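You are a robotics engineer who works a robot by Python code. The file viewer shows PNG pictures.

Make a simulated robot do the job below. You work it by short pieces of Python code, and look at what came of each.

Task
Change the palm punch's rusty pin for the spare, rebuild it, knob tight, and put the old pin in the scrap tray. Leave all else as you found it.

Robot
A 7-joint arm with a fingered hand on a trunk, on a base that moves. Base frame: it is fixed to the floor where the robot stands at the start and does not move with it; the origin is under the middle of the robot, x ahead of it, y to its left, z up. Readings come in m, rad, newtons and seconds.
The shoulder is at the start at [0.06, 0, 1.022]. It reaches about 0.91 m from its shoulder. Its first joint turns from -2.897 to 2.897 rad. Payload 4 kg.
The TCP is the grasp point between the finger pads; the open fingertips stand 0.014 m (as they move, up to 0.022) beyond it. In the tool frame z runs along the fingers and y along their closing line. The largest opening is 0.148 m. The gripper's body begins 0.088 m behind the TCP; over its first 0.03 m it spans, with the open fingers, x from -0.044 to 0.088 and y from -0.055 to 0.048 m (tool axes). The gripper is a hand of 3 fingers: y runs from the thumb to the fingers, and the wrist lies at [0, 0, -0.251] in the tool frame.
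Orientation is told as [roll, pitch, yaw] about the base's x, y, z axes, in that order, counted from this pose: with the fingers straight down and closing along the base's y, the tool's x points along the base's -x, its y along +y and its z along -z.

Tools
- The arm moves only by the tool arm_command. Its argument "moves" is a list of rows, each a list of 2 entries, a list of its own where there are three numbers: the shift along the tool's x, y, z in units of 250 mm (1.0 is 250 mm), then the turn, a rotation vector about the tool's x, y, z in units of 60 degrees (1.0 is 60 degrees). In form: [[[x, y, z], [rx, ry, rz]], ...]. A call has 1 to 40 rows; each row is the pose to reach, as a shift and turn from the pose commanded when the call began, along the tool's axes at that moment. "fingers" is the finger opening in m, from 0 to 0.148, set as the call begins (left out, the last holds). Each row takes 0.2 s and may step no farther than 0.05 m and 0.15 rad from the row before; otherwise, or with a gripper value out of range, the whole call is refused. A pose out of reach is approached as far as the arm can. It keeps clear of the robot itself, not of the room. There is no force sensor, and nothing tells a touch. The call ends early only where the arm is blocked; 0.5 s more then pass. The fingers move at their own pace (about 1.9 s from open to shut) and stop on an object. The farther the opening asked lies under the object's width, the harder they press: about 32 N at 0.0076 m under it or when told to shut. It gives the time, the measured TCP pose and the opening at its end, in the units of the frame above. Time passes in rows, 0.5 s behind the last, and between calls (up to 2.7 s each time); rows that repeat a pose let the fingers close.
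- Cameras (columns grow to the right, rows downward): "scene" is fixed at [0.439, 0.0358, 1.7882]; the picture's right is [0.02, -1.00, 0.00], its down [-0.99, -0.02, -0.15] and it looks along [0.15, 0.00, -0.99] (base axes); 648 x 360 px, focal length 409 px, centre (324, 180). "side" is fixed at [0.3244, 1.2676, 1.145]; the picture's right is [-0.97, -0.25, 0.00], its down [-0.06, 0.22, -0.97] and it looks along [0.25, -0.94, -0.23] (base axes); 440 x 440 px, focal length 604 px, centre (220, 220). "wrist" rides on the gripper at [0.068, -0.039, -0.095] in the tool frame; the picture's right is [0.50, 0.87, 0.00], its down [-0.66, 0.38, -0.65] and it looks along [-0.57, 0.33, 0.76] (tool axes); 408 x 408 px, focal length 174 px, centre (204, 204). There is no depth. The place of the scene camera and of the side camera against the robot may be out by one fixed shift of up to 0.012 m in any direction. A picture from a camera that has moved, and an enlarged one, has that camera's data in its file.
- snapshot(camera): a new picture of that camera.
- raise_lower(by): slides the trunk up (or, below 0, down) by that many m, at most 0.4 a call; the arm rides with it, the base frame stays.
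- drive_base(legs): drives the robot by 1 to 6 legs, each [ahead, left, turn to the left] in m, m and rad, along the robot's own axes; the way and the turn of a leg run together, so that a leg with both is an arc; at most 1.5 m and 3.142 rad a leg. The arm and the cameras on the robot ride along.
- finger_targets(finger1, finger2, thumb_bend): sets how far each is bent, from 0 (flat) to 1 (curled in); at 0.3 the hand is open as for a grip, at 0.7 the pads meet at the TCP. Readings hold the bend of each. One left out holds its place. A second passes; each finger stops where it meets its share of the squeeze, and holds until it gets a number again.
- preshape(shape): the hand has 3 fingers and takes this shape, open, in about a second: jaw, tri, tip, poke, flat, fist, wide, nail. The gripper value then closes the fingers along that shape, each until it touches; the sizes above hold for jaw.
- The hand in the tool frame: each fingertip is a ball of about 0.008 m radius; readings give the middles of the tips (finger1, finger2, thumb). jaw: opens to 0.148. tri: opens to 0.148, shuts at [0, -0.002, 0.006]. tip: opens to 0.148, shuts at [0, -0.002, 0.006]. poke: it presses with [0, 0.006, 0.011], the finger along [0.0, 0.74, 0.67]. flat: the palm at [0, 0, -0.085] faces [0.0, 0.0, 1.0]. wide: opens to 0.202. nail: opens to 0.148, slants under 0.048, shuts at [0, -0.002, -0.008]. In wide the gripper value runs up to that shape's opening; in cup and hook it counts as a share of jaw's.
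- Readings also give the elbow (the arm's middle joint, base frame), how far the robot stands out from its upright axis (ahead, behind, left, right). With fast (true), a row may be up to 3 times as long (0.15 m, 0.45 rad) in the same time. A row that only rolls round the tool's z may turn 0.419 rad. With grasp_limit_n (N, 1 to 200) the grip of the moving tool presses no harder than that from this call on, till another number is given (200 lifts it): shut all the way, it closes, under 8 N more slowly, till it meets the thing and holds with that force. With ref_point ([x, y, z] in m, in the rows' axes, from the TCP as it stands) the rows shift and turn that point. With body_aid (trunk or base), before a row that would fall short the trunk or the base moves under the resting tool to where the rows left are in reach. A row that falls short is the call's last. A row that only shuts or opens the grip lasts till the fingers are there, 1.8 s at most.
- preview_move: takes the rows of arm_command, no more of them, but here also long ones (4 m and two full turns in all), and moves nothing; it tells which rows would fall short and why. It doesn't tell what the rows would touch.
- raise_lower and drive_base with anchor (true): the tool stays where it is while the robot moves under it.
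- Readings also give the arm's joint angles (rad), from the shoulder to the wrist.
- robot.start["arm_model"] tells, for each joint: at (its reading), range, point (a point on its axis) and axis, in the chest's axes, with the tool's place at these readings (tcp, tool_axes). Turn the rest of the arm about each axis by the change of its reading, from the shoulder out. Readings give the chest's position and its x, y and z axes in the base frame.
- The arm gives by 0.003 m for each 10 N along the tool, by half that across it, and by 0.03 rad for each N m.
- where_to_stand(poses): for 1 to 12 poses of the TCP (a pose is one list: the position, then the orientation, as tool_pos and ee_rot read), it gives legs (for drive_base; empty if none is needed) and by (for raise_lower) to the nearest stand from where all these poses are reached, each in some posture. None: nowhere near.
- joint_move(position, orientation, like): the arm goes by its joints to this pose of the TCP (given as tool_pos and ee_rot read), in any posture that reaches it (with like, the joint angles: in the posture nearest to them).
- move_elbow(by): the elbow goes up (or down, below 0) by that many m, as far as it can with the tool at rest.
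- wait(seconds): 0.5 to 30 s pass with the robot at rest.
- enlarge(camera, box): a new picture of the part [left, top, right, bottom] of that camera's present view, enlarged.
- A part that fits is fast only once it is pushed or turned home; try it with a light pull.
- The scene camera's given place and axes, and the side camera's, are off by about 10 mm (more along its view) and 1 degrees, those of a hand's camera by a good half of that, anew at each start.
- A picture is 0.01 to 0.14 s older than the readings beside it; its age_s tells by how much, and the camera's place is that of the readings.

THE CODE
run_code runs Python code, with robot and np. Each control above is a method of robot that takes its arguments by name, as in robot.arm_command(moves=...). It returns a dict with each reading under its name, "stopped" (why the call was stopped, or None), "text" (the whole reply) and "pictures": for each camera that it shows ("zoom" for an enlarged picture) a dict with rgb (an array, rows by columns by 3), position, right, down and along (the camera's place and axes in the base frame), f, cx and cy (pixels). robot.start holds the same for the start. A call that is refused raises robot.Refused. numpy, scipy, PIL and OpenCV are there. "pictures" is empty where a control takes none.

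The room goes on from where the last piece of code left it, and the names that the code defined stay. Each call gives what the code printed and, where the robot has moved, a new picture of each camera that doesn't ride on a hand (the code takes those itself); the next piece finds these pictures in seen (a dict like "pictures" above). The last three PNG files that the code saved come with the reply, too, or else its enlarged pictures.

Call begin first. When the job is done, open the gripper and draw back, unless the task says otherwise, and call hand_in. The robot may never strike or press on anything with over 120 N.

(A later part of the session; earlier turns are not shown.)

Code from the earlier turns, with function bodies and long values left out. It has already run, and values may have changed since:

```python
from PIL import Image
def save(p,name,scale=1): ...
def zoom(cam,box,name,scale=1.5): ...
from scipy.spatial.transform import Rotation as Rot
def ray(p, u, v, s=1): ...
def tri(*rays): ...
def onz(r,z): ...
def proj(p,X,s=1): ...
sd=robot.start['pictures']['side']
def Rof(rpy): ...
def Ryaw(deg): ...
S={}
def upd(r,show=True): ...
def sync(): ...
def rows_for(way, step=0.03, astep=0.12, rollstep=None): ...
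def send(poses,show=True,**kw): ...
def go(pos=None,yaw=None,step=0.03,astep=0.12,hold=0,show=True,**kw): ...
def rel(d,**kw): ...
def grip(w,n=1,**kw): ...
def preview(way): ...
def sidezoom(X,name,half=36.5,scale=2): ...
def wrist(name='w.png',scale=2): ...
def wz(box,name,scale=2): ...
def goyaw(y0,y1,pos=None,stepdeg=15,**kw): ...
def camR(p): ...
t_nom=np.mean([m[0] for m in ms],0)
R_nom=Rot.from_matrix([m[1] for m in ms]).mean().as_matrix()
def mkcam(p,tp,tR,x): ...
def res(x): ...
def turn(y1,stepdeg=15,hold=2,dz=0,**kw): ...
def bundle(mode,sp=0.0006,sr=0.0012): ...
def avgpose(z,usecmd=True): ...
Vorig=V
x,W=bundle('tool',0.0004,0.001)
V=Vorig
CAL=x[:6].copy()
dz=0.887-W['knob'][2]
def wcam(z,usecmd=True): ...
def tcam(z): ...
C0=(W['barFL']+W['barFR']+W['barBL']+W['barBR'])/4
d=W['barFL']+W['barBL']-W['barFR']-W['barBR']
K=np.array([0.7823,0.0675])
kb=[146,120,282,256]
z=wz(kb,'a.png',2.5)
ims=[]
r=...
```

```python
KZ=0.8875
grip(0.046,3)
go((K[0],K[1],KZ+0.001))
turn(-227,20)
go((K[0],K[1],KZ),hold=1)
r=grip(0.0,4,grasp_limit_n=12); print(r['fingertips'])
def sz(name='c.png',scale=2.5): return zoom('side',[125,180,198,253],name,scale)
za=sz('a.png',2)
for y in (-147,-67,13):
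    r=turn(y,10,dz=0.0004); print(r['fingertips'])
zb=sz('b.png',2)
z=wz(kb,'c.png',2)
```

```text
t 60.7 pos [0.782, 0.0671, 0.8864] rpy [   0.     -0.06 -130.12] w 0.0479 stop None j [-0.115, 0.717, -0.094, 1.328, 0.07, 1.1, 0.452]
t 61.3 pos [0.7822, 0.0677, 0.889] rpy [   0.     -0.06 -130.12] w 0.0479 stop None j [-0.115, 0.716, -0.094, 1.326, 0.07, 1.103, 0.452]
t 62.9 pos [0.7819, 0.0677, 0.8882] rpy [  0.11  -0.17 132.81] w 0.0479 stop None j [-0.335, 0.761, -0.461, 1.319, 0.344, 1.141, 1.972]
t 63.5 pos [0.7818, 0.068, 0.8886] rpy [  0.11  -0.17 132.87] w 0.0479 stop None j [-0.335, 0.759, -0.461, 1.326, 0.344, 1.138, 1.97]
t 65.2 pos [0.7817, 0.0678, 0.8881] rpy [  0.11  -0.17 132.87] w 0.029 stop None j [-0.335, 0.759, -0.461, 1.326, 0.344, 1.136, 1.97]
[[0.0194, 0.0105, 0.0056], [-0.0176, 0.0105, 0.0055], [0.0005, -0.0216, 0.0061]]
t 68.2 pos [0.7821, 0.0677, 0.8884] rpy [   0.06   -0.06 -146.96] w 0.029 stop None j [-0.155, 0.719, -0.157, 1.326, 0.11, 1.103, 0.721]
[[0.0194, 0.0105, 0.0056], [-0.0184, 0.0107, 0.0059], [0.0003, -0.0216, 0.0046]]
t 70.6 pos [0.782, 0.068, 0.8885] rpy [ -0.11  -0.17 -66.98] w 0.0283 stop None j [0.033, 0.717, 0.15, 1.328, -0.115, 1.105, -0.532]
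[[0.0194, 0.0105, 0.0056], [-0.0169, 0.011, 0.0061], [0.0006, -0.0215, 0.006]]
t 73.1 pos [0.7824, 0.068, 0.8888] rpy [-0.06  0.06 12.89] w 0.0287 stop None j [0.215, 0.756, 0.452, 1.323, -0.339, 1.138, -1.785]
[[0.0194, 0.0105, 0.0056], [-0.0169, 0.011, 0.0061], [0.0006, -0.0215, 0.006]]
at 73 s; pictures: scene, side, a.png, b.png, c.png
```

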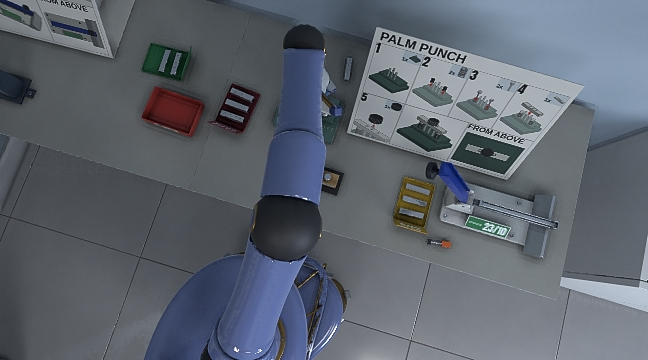

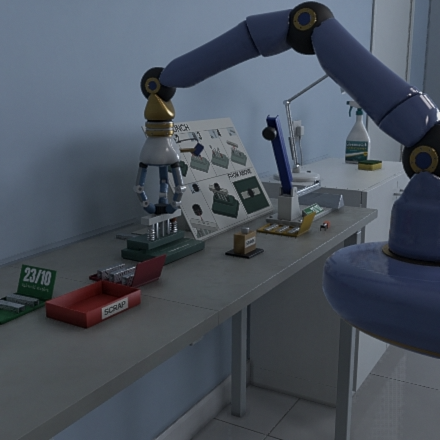

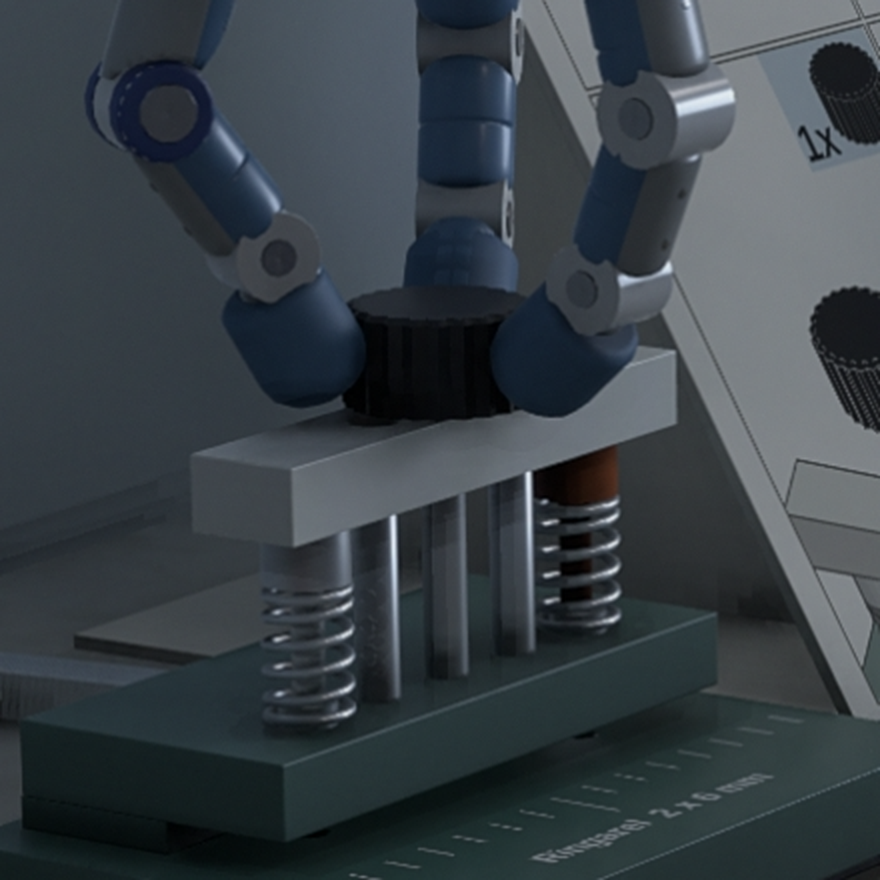

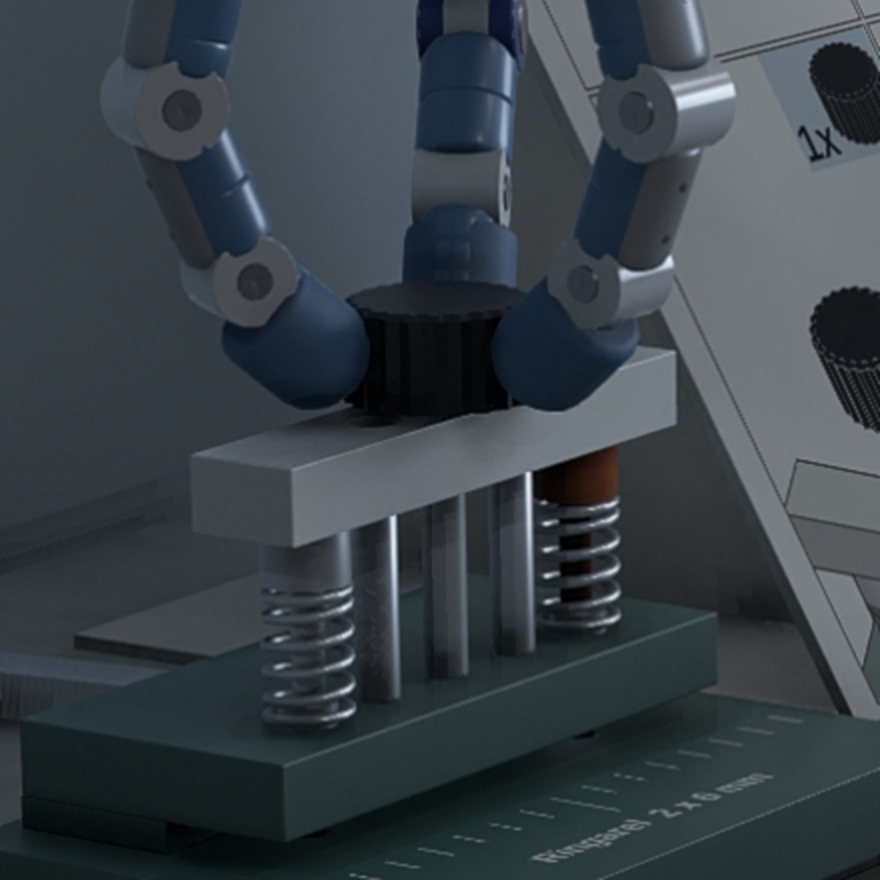

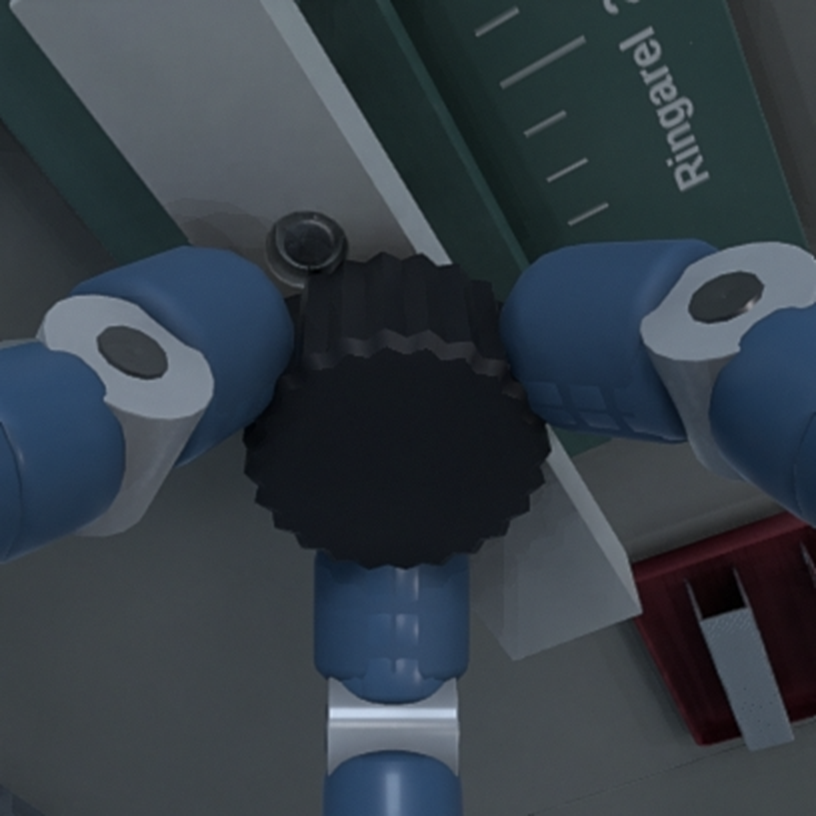

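```python
def knob_bottom(z):
    g=z['rgb'].astype(float).mean(2)[150:235,208:228].mean(1)
    d=np.diff(g); i=int(np.argmax(d[10:]))+10
    w=np.clip(d[i-2:i+3],0,None); return 150.5+(np.arange(i-2,i+3)*w).sum()/w.sum()
print(knob_bottom(za),knob_bottom(zb))
rel((0,0,0.002),hold=2)
zc=sz('a.png',2); print(knob_bottom(zc))
```

```text
210.07604832977967 209.91525423728814
t 73.8 pos [0.7823, 0.068, 0.889] rpy [ 0.06  0.17 12.78] w 0.029 stop None j [0.215, 0.756, 0.452, 1.323, -0.337, 1.14, -1.784]
209.91653998175738
at 74 s; pictures: scene, side, a.png
```

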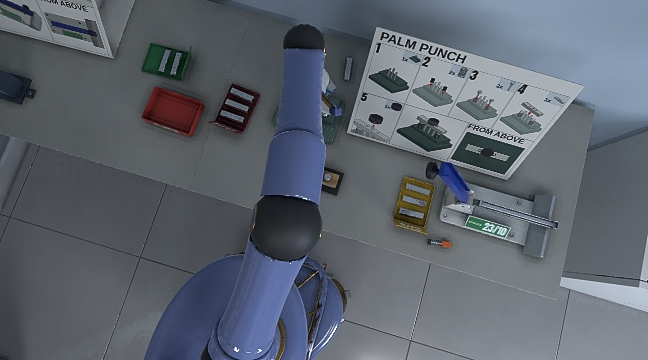

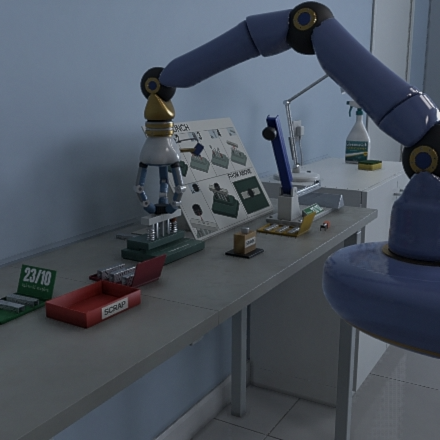

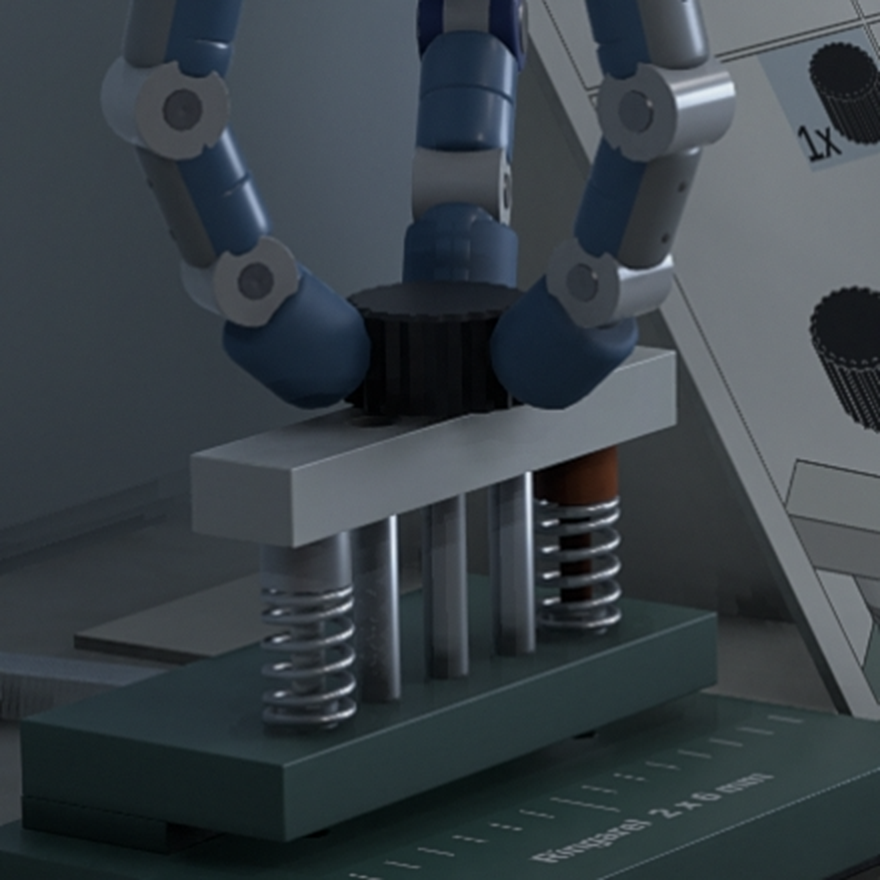

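```python
def knob_top(z):
    g=z['rgb'].astype(float).mean(2)[120:200,208:228].mean(1)
    d=-np.diff(g); d[:18]=0
    i=int(np.argmax(d[25:]))+25
    w=np.clip(d[i-2:i+3],0,None); return 120.5+(np.arange(i-2,i+3)*w).sum()/w.sum()
print(knob_top(za),knob_top(zb),knob_top(zc))
KZ=0.8885; total=300
def stroke():
    global KZ,total
    go((K[0],K[1],KZ),show=False)
    grip(0.046,3,show=False)
    turn(-227,20,show=False)
    r=grip(0.0,4,grasp_limit_n=12,show=False); print(r['fingertips'])
    turn(13,10,dz=0.001); total+=240
    z0=sz('a.png',2)
    rel((0,0,0.002),hold=2)
    z1=sz('b.png',2); print(total,knob_top(z0),knob_top(z1)); KZ+=0.001
    return z0,z1
_=stroke()
```

```text
159.2643378519291 156.77389277389278 156.75353773584905
[[0.0189, 0.0112, 0.0061], [-0.0191, 0.0108, 0.0059], [0.0001, -0.0214, 0.0056]]
t 86.0 pos [0.7823, 0.068, 0.8898] rpy [ 0.29  0.17 12.95] w 0.027 stop None j [0.213, 0.756, 0.452, 1.318, -0.335, 1.147, -1.789]
t 86.7 pos [0.7824, 0.0679, 0.89] rpy [ 0.29  0.17 12.83] w 0.027 stop None j [0.215, 0.756, 0.452, 1.318, -0.333, 1.147, -1.787]
540 154.59918200408998 154.57494866529774
at 87 s; pictures: scene, side, a.png, b.png
```

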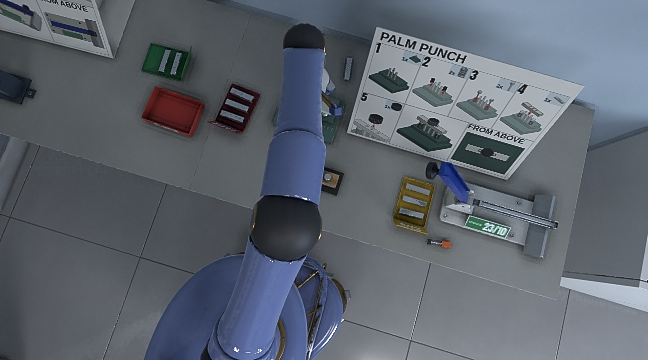

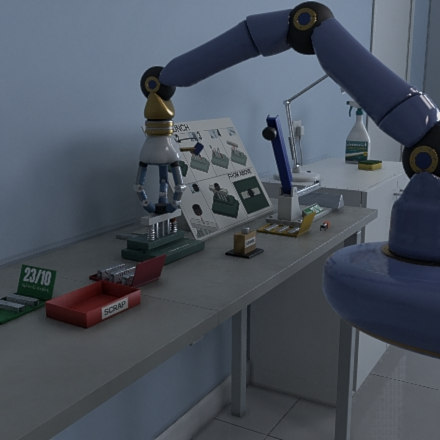

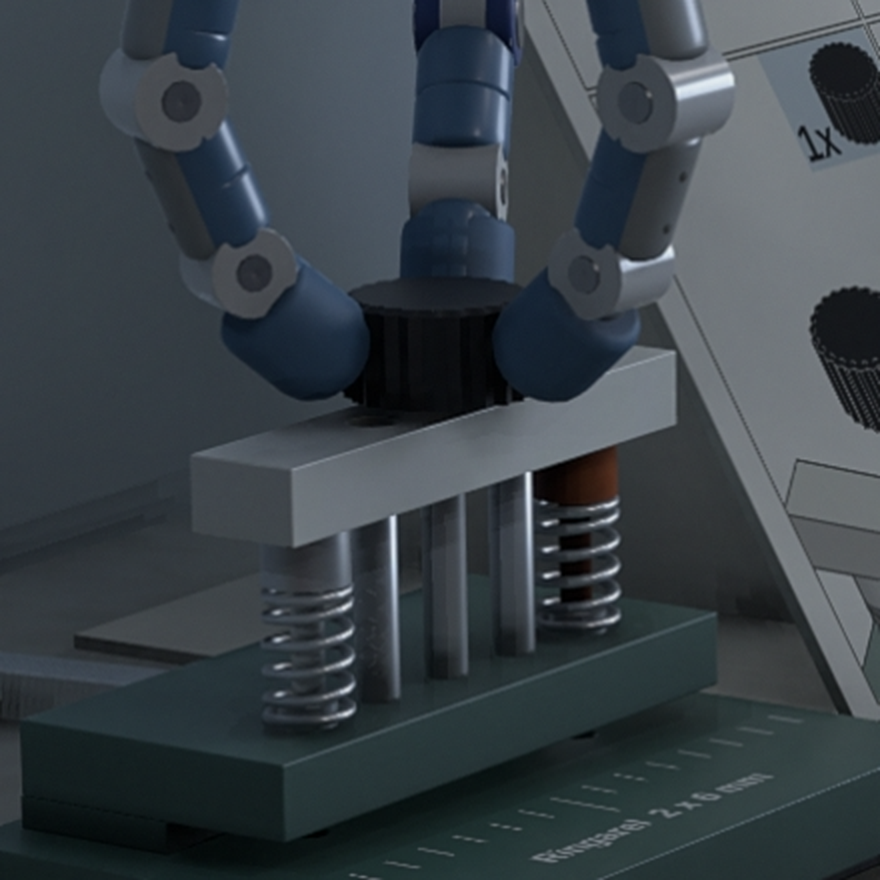

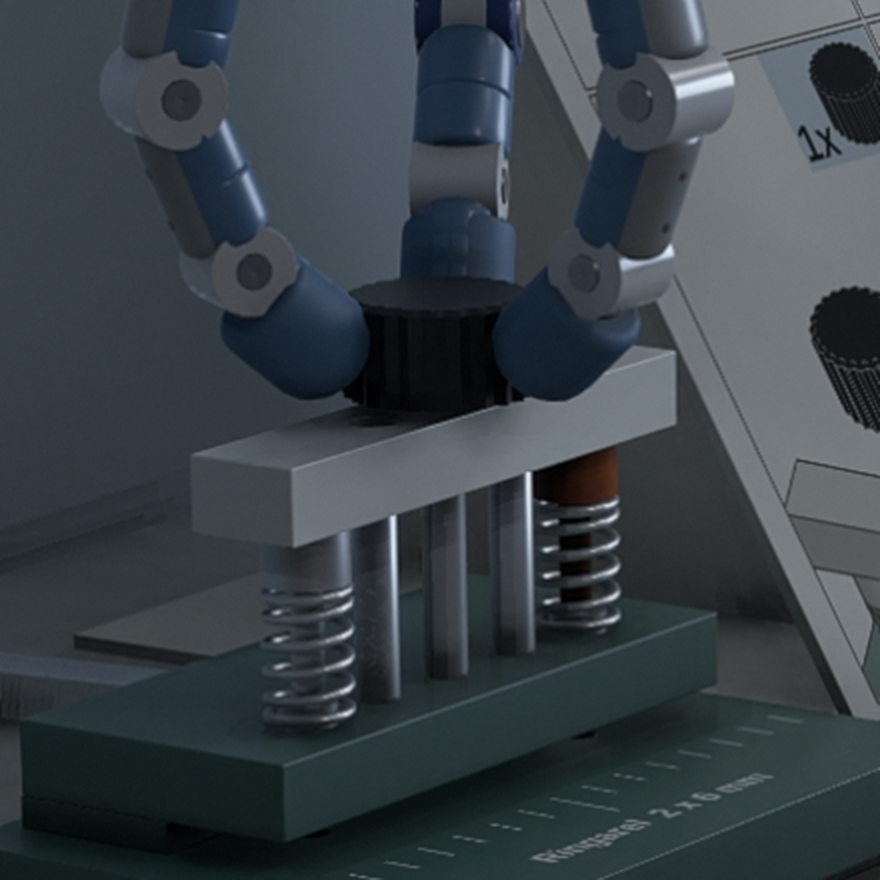

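```python
KZ=0.8893
for i in range(3):
    z0,z1=stroke(); KZ-=0.00017
    if knob_top(z0)-knob_top(z1)>1.5: print('free'); break
```

```text
[[0.0174, 0.0112, 0.0057], [-0.0188, 0.0105, 0.0064], [-0.0003, -0.0224, 0.0048]]
t 98.8 pos [0.7824, 0.0677, 0.8916] rpy [ 0.17 -0.06 12.89] w 0.0275 stop None j [0.218, 0.752, 0.452, 1.325, -0.333, 1.138, -1.789]
t 99.7 pos [0.7827, 0.0681, 0.8917] rpy [ 0.06 -0.06 12.89] w 0.0276 stop None j [0.216, 0.752, 0.452, 1.323, -0.333, 1.14, -1.787]
780 152.49795291709313 152.5020512820513
[[0.0191, 0.0108, 0.0048], [-0.0187, 0.0108, 0.0051], [0.0002, -0.0211, 0.0058]]
t 112.0 pos [0.7816, 0.0664, 0.8923] rpy [-0.4   0.06 13.01] w 0.0277 stop None j [0.213, 0.75, 0.449, 1.325, -0.339, 1.14, -1.787]
t 112.7 pos [0.7816, 0.0664, 0.8924] rpy [-0.23  0.17 12.89] w 0.0276 stop None j [0.213, 0.75, 0.449, 1.323, -0.339, 1.141, -1.787]
1020 150.2063655030801 150.1718587746625
[[0.0192, 0.0101, 0.006], [-0.0192, 0.011, 0.0056], [0.0002, -0.0211, 0.0049]]
t 124.9 pos [0.7812, 0.0685, 0.8915] rpy [ 0.11  0.17 13.46] w 0.0293 stop None j [0.213, 0.756, 0.452, 1.316, -0.335, 1.15, -1.794]
t 125.6 pos [0.7813, 0.0685, 0.8917] rpy [ 0.11  0.29 13.35] w 0.0293 stop None j [0.213, 0.756, 0.452, 1.314, -0.333, 1.152, -1.796]
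1260 147.59255319148937 147.63510520487264
at 126 s; pictures: scene, side, a.png, b.png
```

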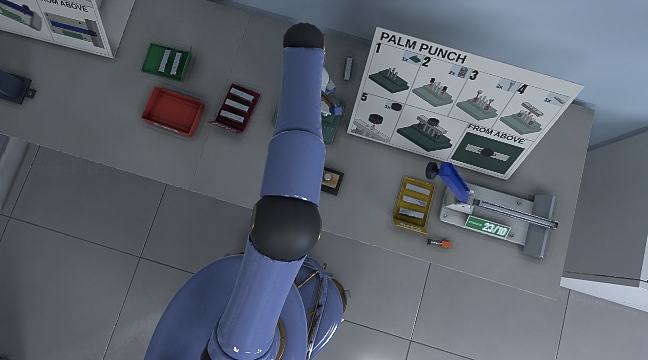

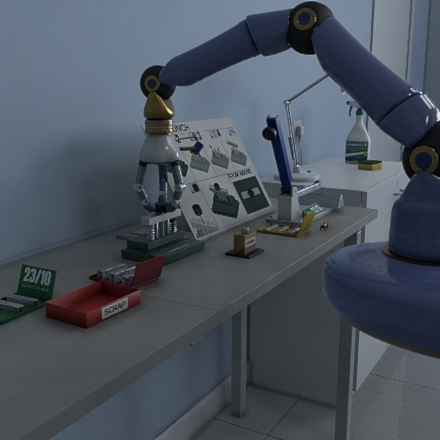

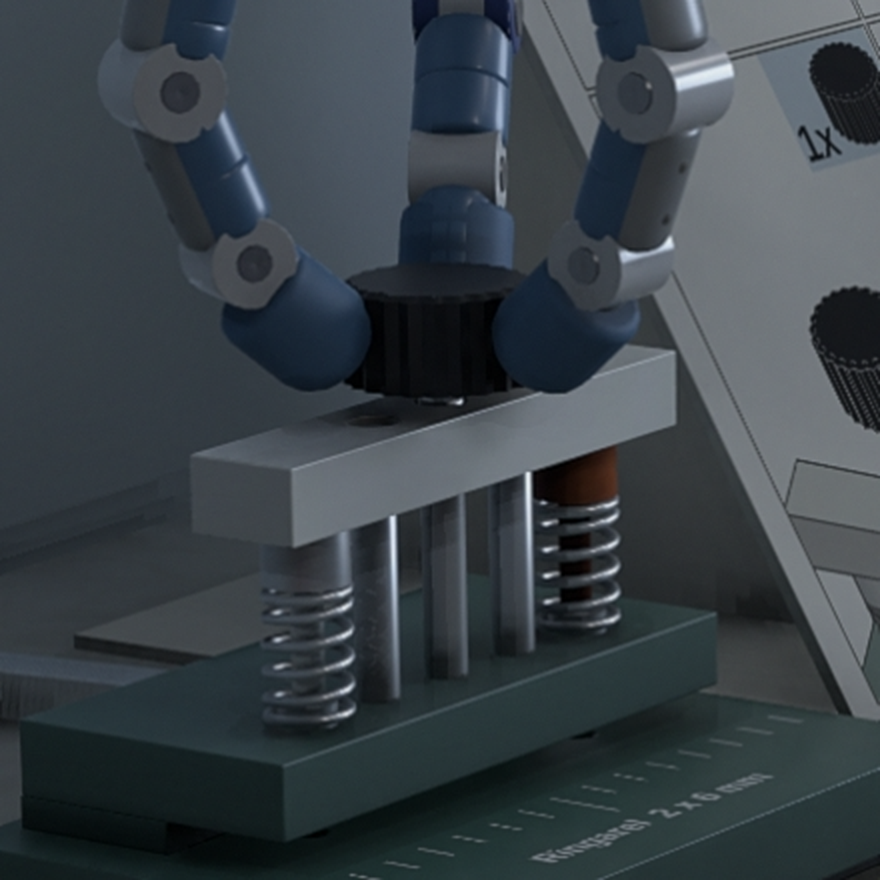

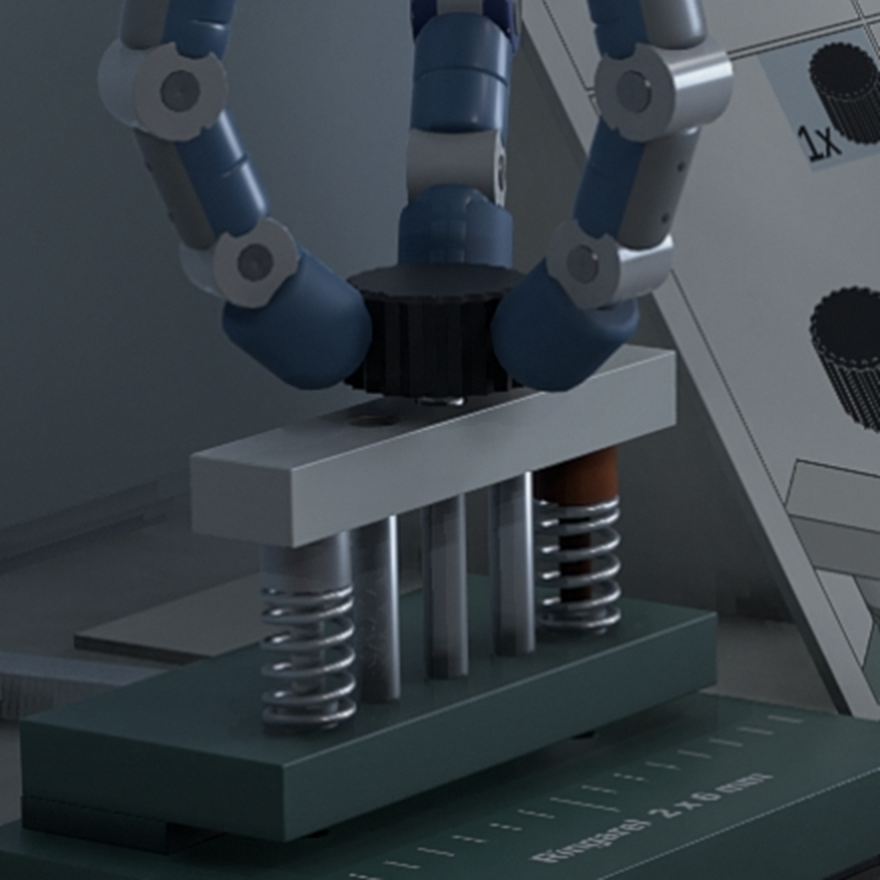

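```python
for i in range(2):
    z0,z1=stroke(); KZ-=0.00017
    if knob_top(z0)-knob_top(z1)>1.5: print('free'); break
```

```text
[[0.0191, 0.0112, 0.0049], [-0.0193, 0.011, 0.0057], [0.0004, -0.0208, 0.0051]]
t 138.2 pos [0.7825, 0.0671, 0.8929] rpy [-0.06 -0.23 13.29] w 0.0296 stop None j [0.216, 0.75, 0.452, 1.318, -0.333, 1.147, -1.796]
t 139.1 pos [0.7822, 0.0678, 0.896] rpy [-0.06 -0.11 13.12] w 0.0297 stop None j [0.216, 0.745, 0.454, 1.321, -0.333, 1.147, -1.794]
1500 196.68400000000003 196.71660649819495
[[0.0185, 0.0104, 0.0048], [-0.0182, 0.0105, 0.0052], [-0.0003, -0.0205, 0.0046]]
t 151.3 pos [0.7821, 0.0669, 0.8946] rpy [-0.11 -0.11 13.18] w 0.0303 stop None j [0.215, 0.745, 0.452, 1.321, -0.332, 1.147, -1.796]
t 152.0 pos [0.7822, 0.0675, 0.8949] rpy [-0.11 -0.11 13.18] w 0.0301 stop None j [0.215, 0.745, 0.452, 1.319, -0.332, 1.148, -1.796]
1740 196.7168815943728 196.70470588235293
at 152 s; pictures: scene, side, a.png, b.png
```

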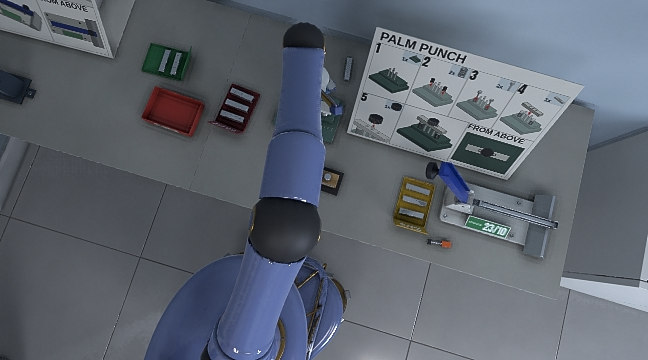

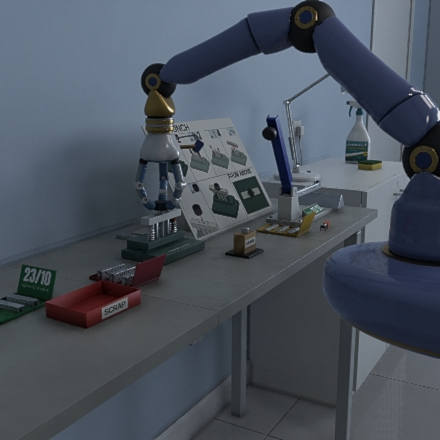

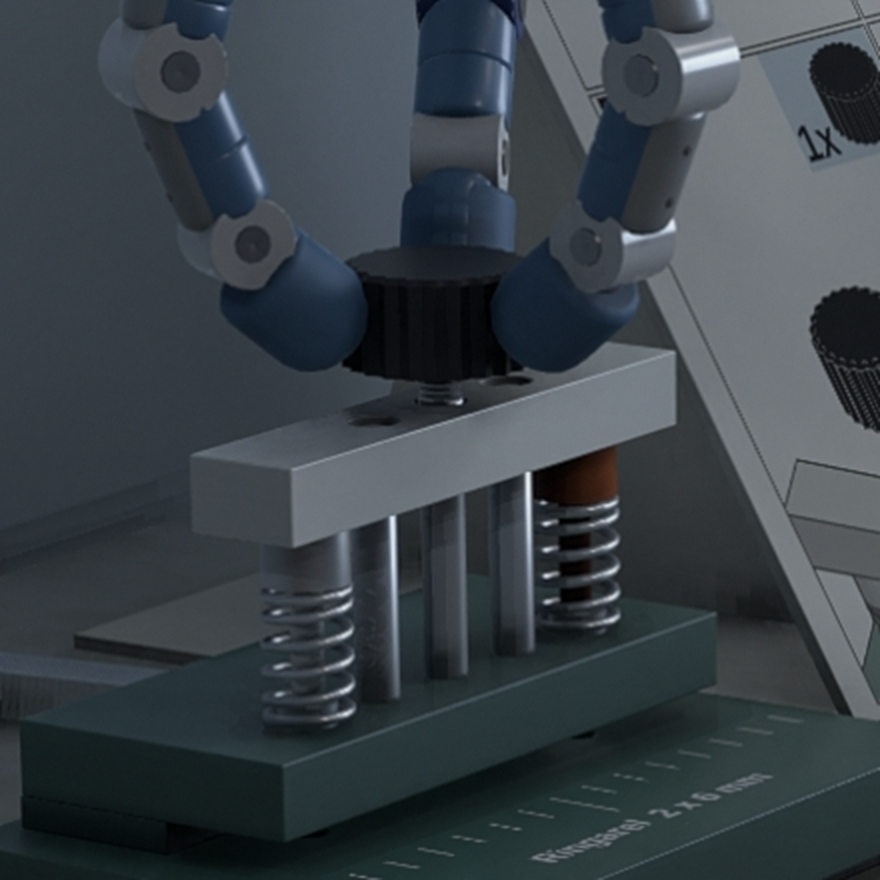

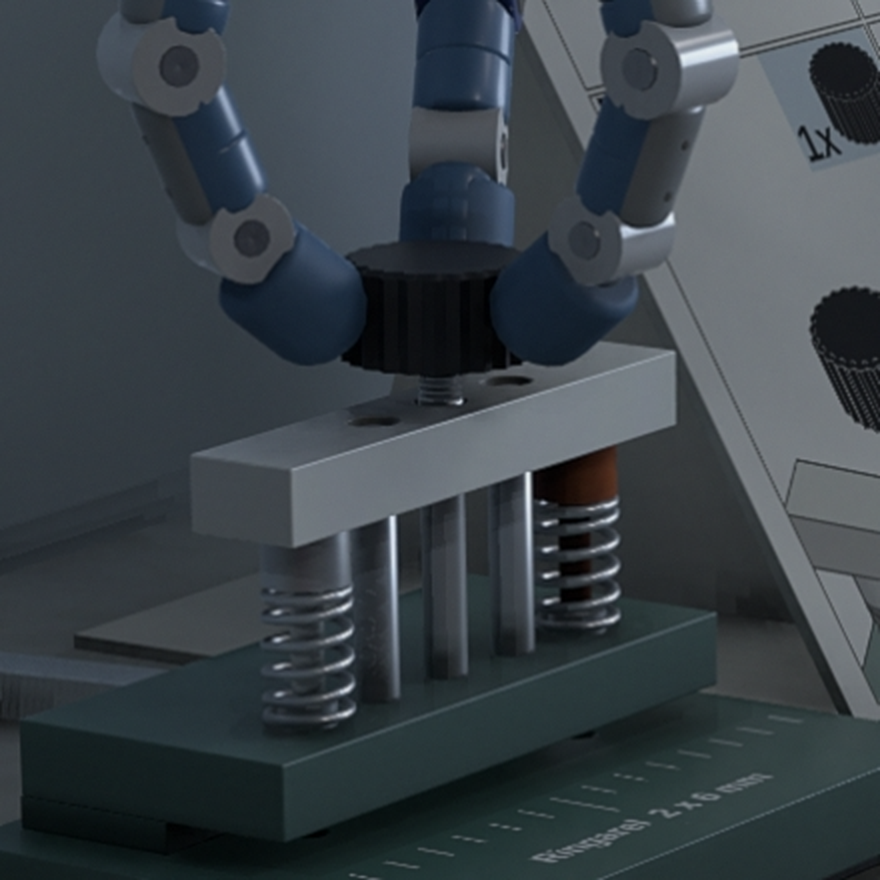

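```python
print(S['Pc'],KZ)
KN0=wz(kb,'a.png',2.5)
rel((0,0,0.02),step=0.003,hold=1)
KN1=wz(kb,'b.png',2.5)
z=sz('c.png',2.5)
```

```text
[0.7823 0.0675 0.8956] 0.89345
t 153.7 pos [0.7823, 0.0676, 0.917] rpy [-0.23 -0.11 12.95] w 0.0297 stop None j [0.215, 0.724, 0.459, 1.288, -0.321, 1.199, -1.799]
at 154 s; pictures: scene, side, a.png, b.png, c.png
```

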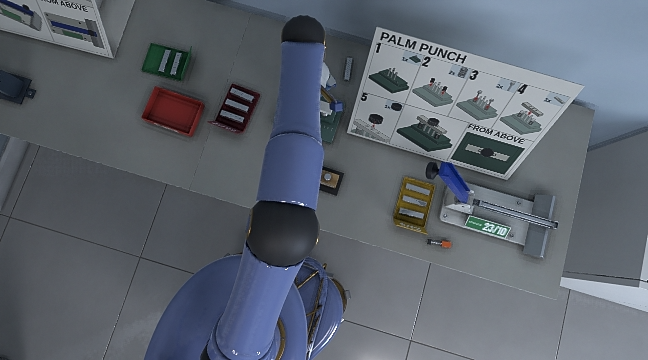

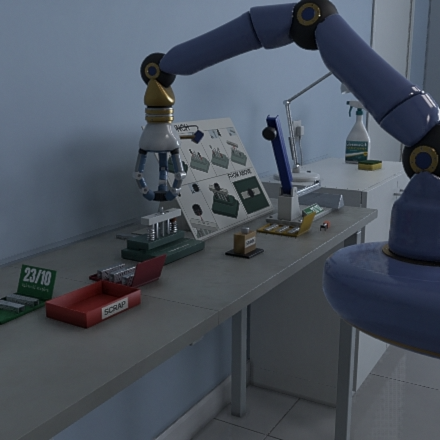

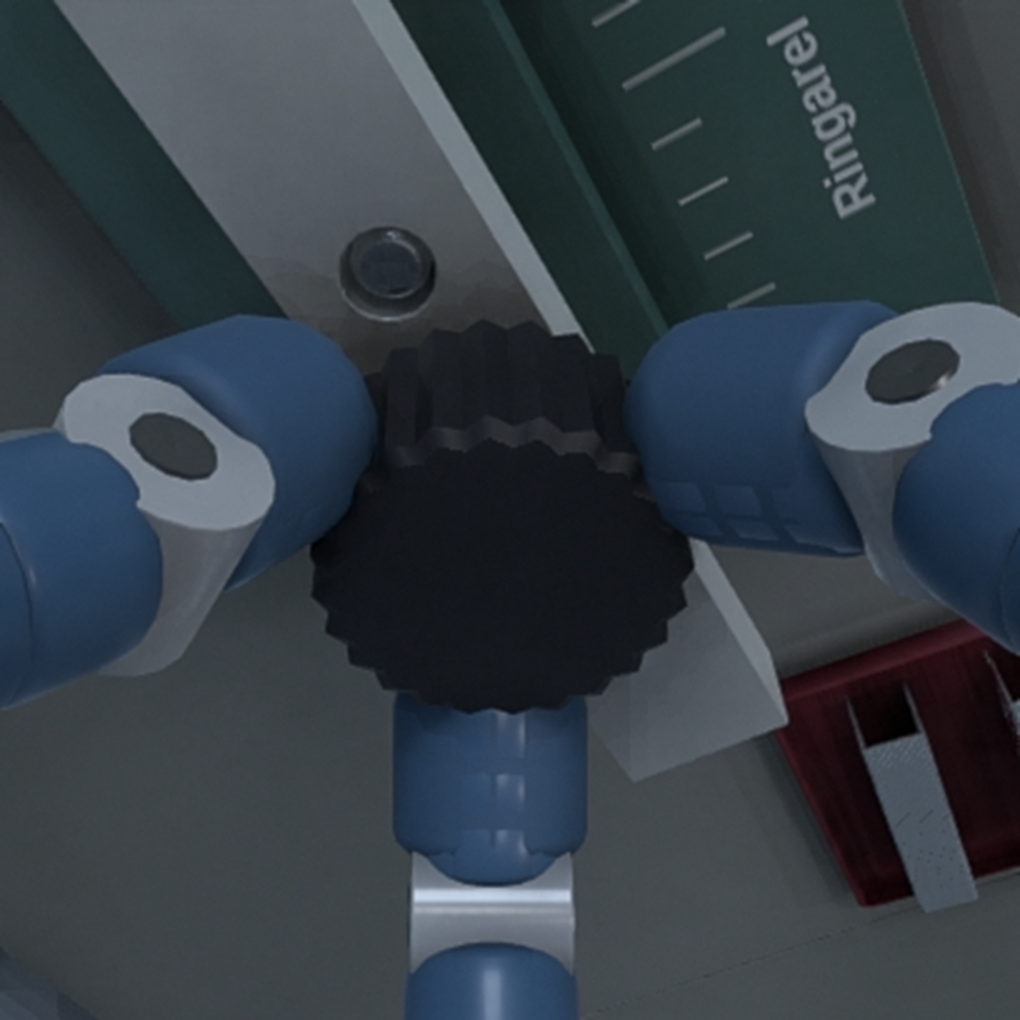

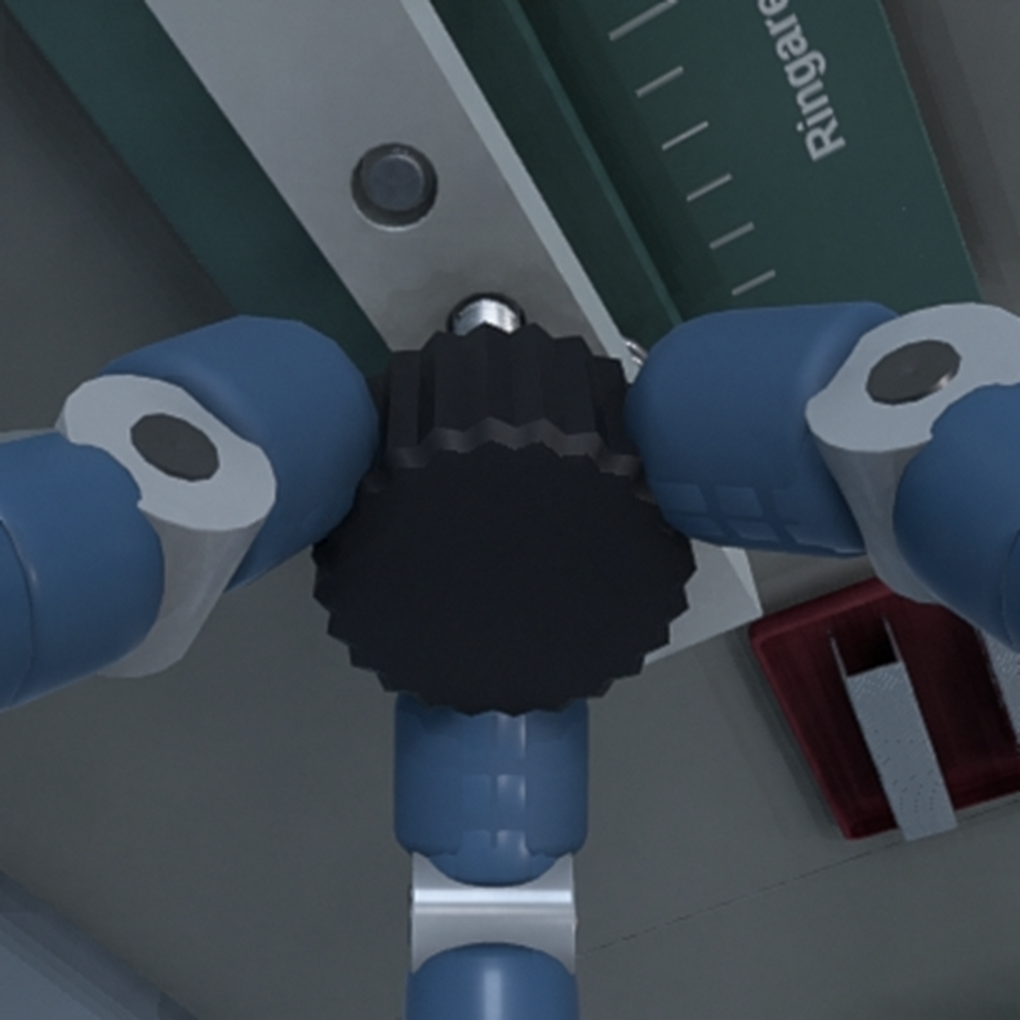

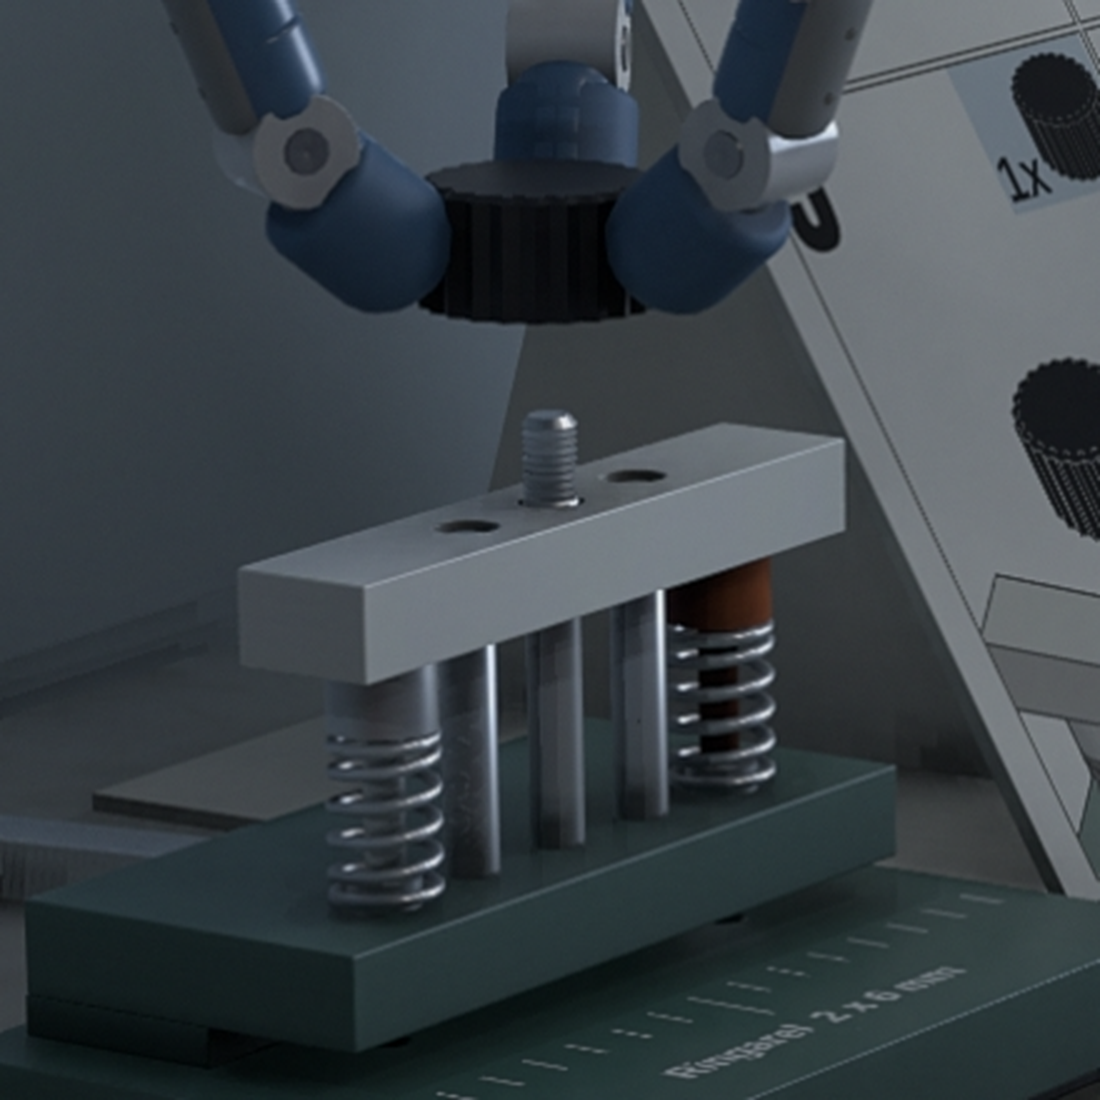

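```python
rel((0,0,0.02)); turn(-17,15)
KS=np.array([0.655,0.145])
go((KS[0],KS[1],0.93),step=0.02)
go((KS[0],KS[1],0.812),step=0.015,hold=2)
z=wz([60,20,348,308],'a.png',2.5); V[8]=z
zz=sidezoom((0.637,0.157,0.80),'b.png',36.5,2.5)
```

```text
t 154.4 pos [0.7825, 0.0684, 0.9361] rpy [-0.23 -0.11 12.95] w 0.0297 stop None j [0.215, 0.705, 0.464, 1.258, -0.312, 1.244, -1.806]
t 155.3 pos [0.7822, 0.0681, 0.9364] rpy [ -0.11  -0.06 -17.02] w 0.0297 stop None j [0.152, 0.689, 0.353, 1.257, -0.236, 1.234, -1.33]
t 157.4 pos [0.6561, 0.145, 0.9303] rpy [  0.06  -0.29 -17.07] w 0.0289 stop None j [0.168, 0.304, 0.412, 1.892, -0.147, 0.97, -1.223]
t 159.4 pos [0.6541, 0.146, 0.8124] rpy [  0.    -0.11 -16.9 ] w 0.0289 stop None j [0.099, 0.517, 0.339, 2.005, -0.272, 0.661, -1.121]
at 159 s; pictures: scene, side, a.png, b.png
```

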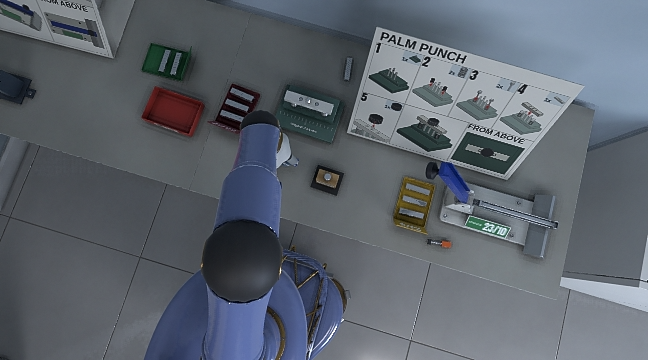

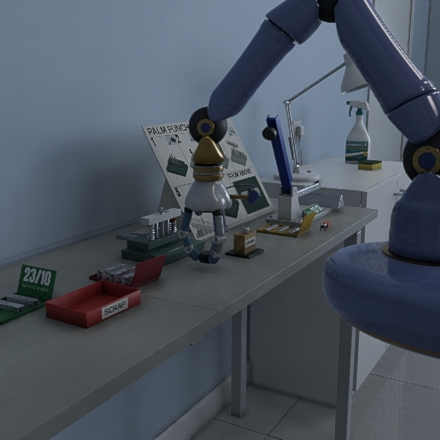

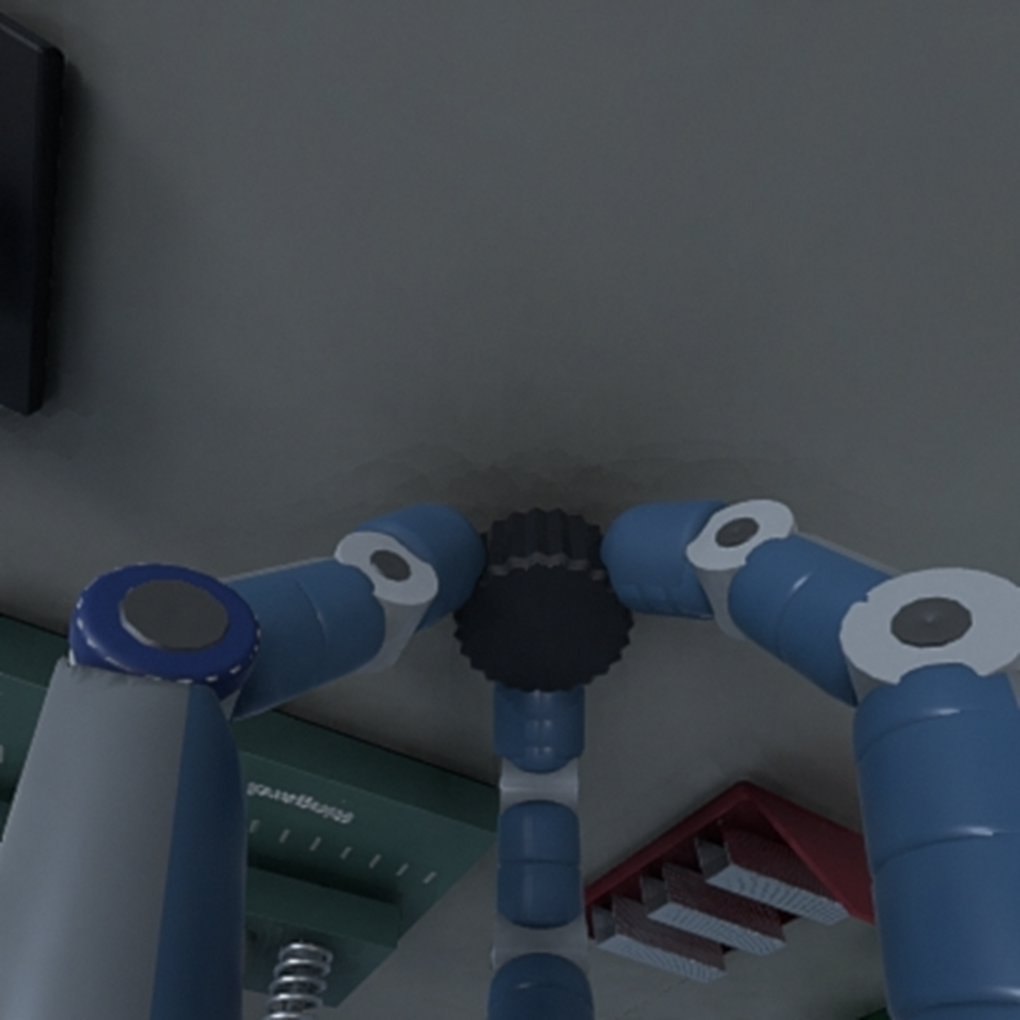

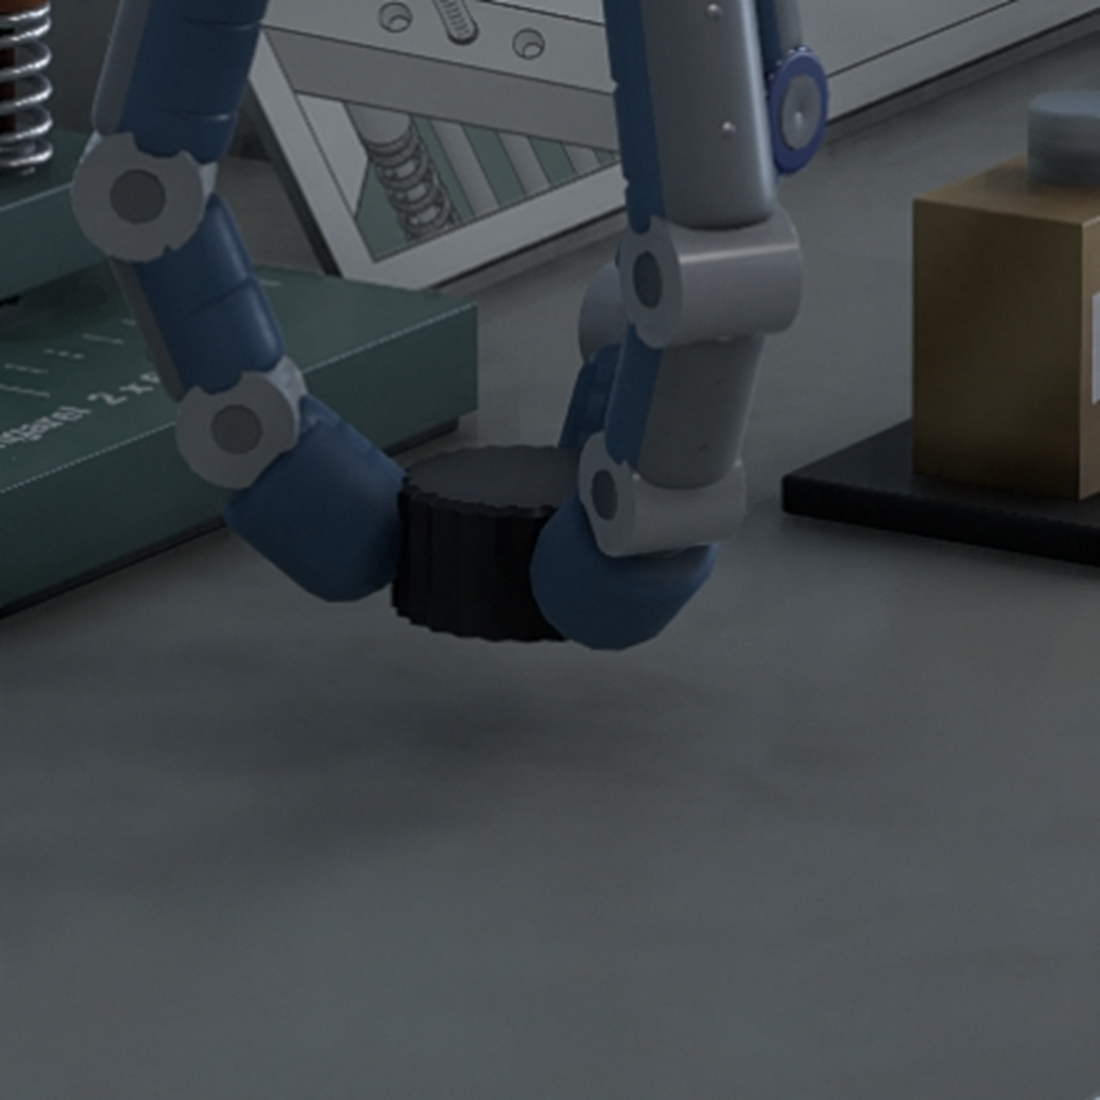

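```python
import cv2
def track(a,b,box,m=25):
    x0,y0,x1,y1=box
    A=cv2.GaussianBlur(a['rgb'].astype(np.float32).mean(2),(0,0),0.8); Bm=cv2.GaussianBlur(b['rgb'].astype(np.float32).mean(2),(0,0),0.8)
    T=A[y0:y1,x0:x1]; X0,Y0=max(0,x0-m),max(0,y0-m); Sg=Bm[Y0:y1+m,X0:x1+m]
    c=cv2.matchTemplate(Sg,T,cv2.TM_CCOEFF_NORMED); j,i=np.unravel_index(np.argmax(c),c.shape)
    def sub(l,c0,r): 
        den=l-2*c0+r; return 0 if den==0 else 0.5*(l-r)/den
    dx=sub(*c[j,i-1:i+2]) if 0<i<c.shape[1]-1 else 0; dy=sub(*c[j-1:j+2,i]) if 0<j<c.shape[0]-1 else 0
    return np.array([i+dx+X0-x0,j+dy+Y0-y0,c[j,i]])
def sidebox(X,half=36.5):
    u,v=proj(sd,X); return [int(round(u-half)),int(round(v-half)),int(round(u-half))+int(2*half),int(round(v-half))+int(2*half)]
def sshot(b): return robot.enlarge(camera='side',box=b)['pictures']['zoom']
sb=sidebox((0.637,0.157,0.80))
print(S['r']['fingertips'])
for zc in (0.803,0.801,0.800,0.799,0.798,0.797):
    go((KS[0],KS[1],zc),step=0.004,hold=1,show=False); q=sshot(sb); print(zc,S['p'],track(zz,q,(150,170,230,265),50),track(zz,q,(60,140,130,200),50))
save(q,'b.png',2.5); z=wz(kb,'a.png',2)
```

```text
[[0.0179, 0.0131, 0.0051], [-0.0184, 0.0116, 0.0048], [-0.0003, -0.0205, 0.0046]]
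0.803 [0.6548 0.1463 0.8034] [ 0.1165 26.5736  0.7993] [ 0.4918 26.2782  0.9059]
0.801 [0.6537 0.1454 0.8018] [-0.7167 33.3358  0.7199] [-0.231  32.8361  0.8865]
0.8 [0.6545 0.1459 0.8023] [-1.0117 35.208   0.7004] [-0.5589 34.5864  0.8682]
0.799 [0.6546 0.1459 0.7997] [-2.2538 50.      0.6553] [-1.4375 38.4671  0.8354]
0.798 [0.6552 0.1458 0.7974] [-2.9931 50.      0.6619] [-1.9319 42.4911  0.807 ]
0.797 [0.6546 0.1452 0.7978] [-2.5166 50.      0.6743] [-1.1489 43.7251  0.7945]
at 163 s; pictures: scene, side, b.png, a.png
```

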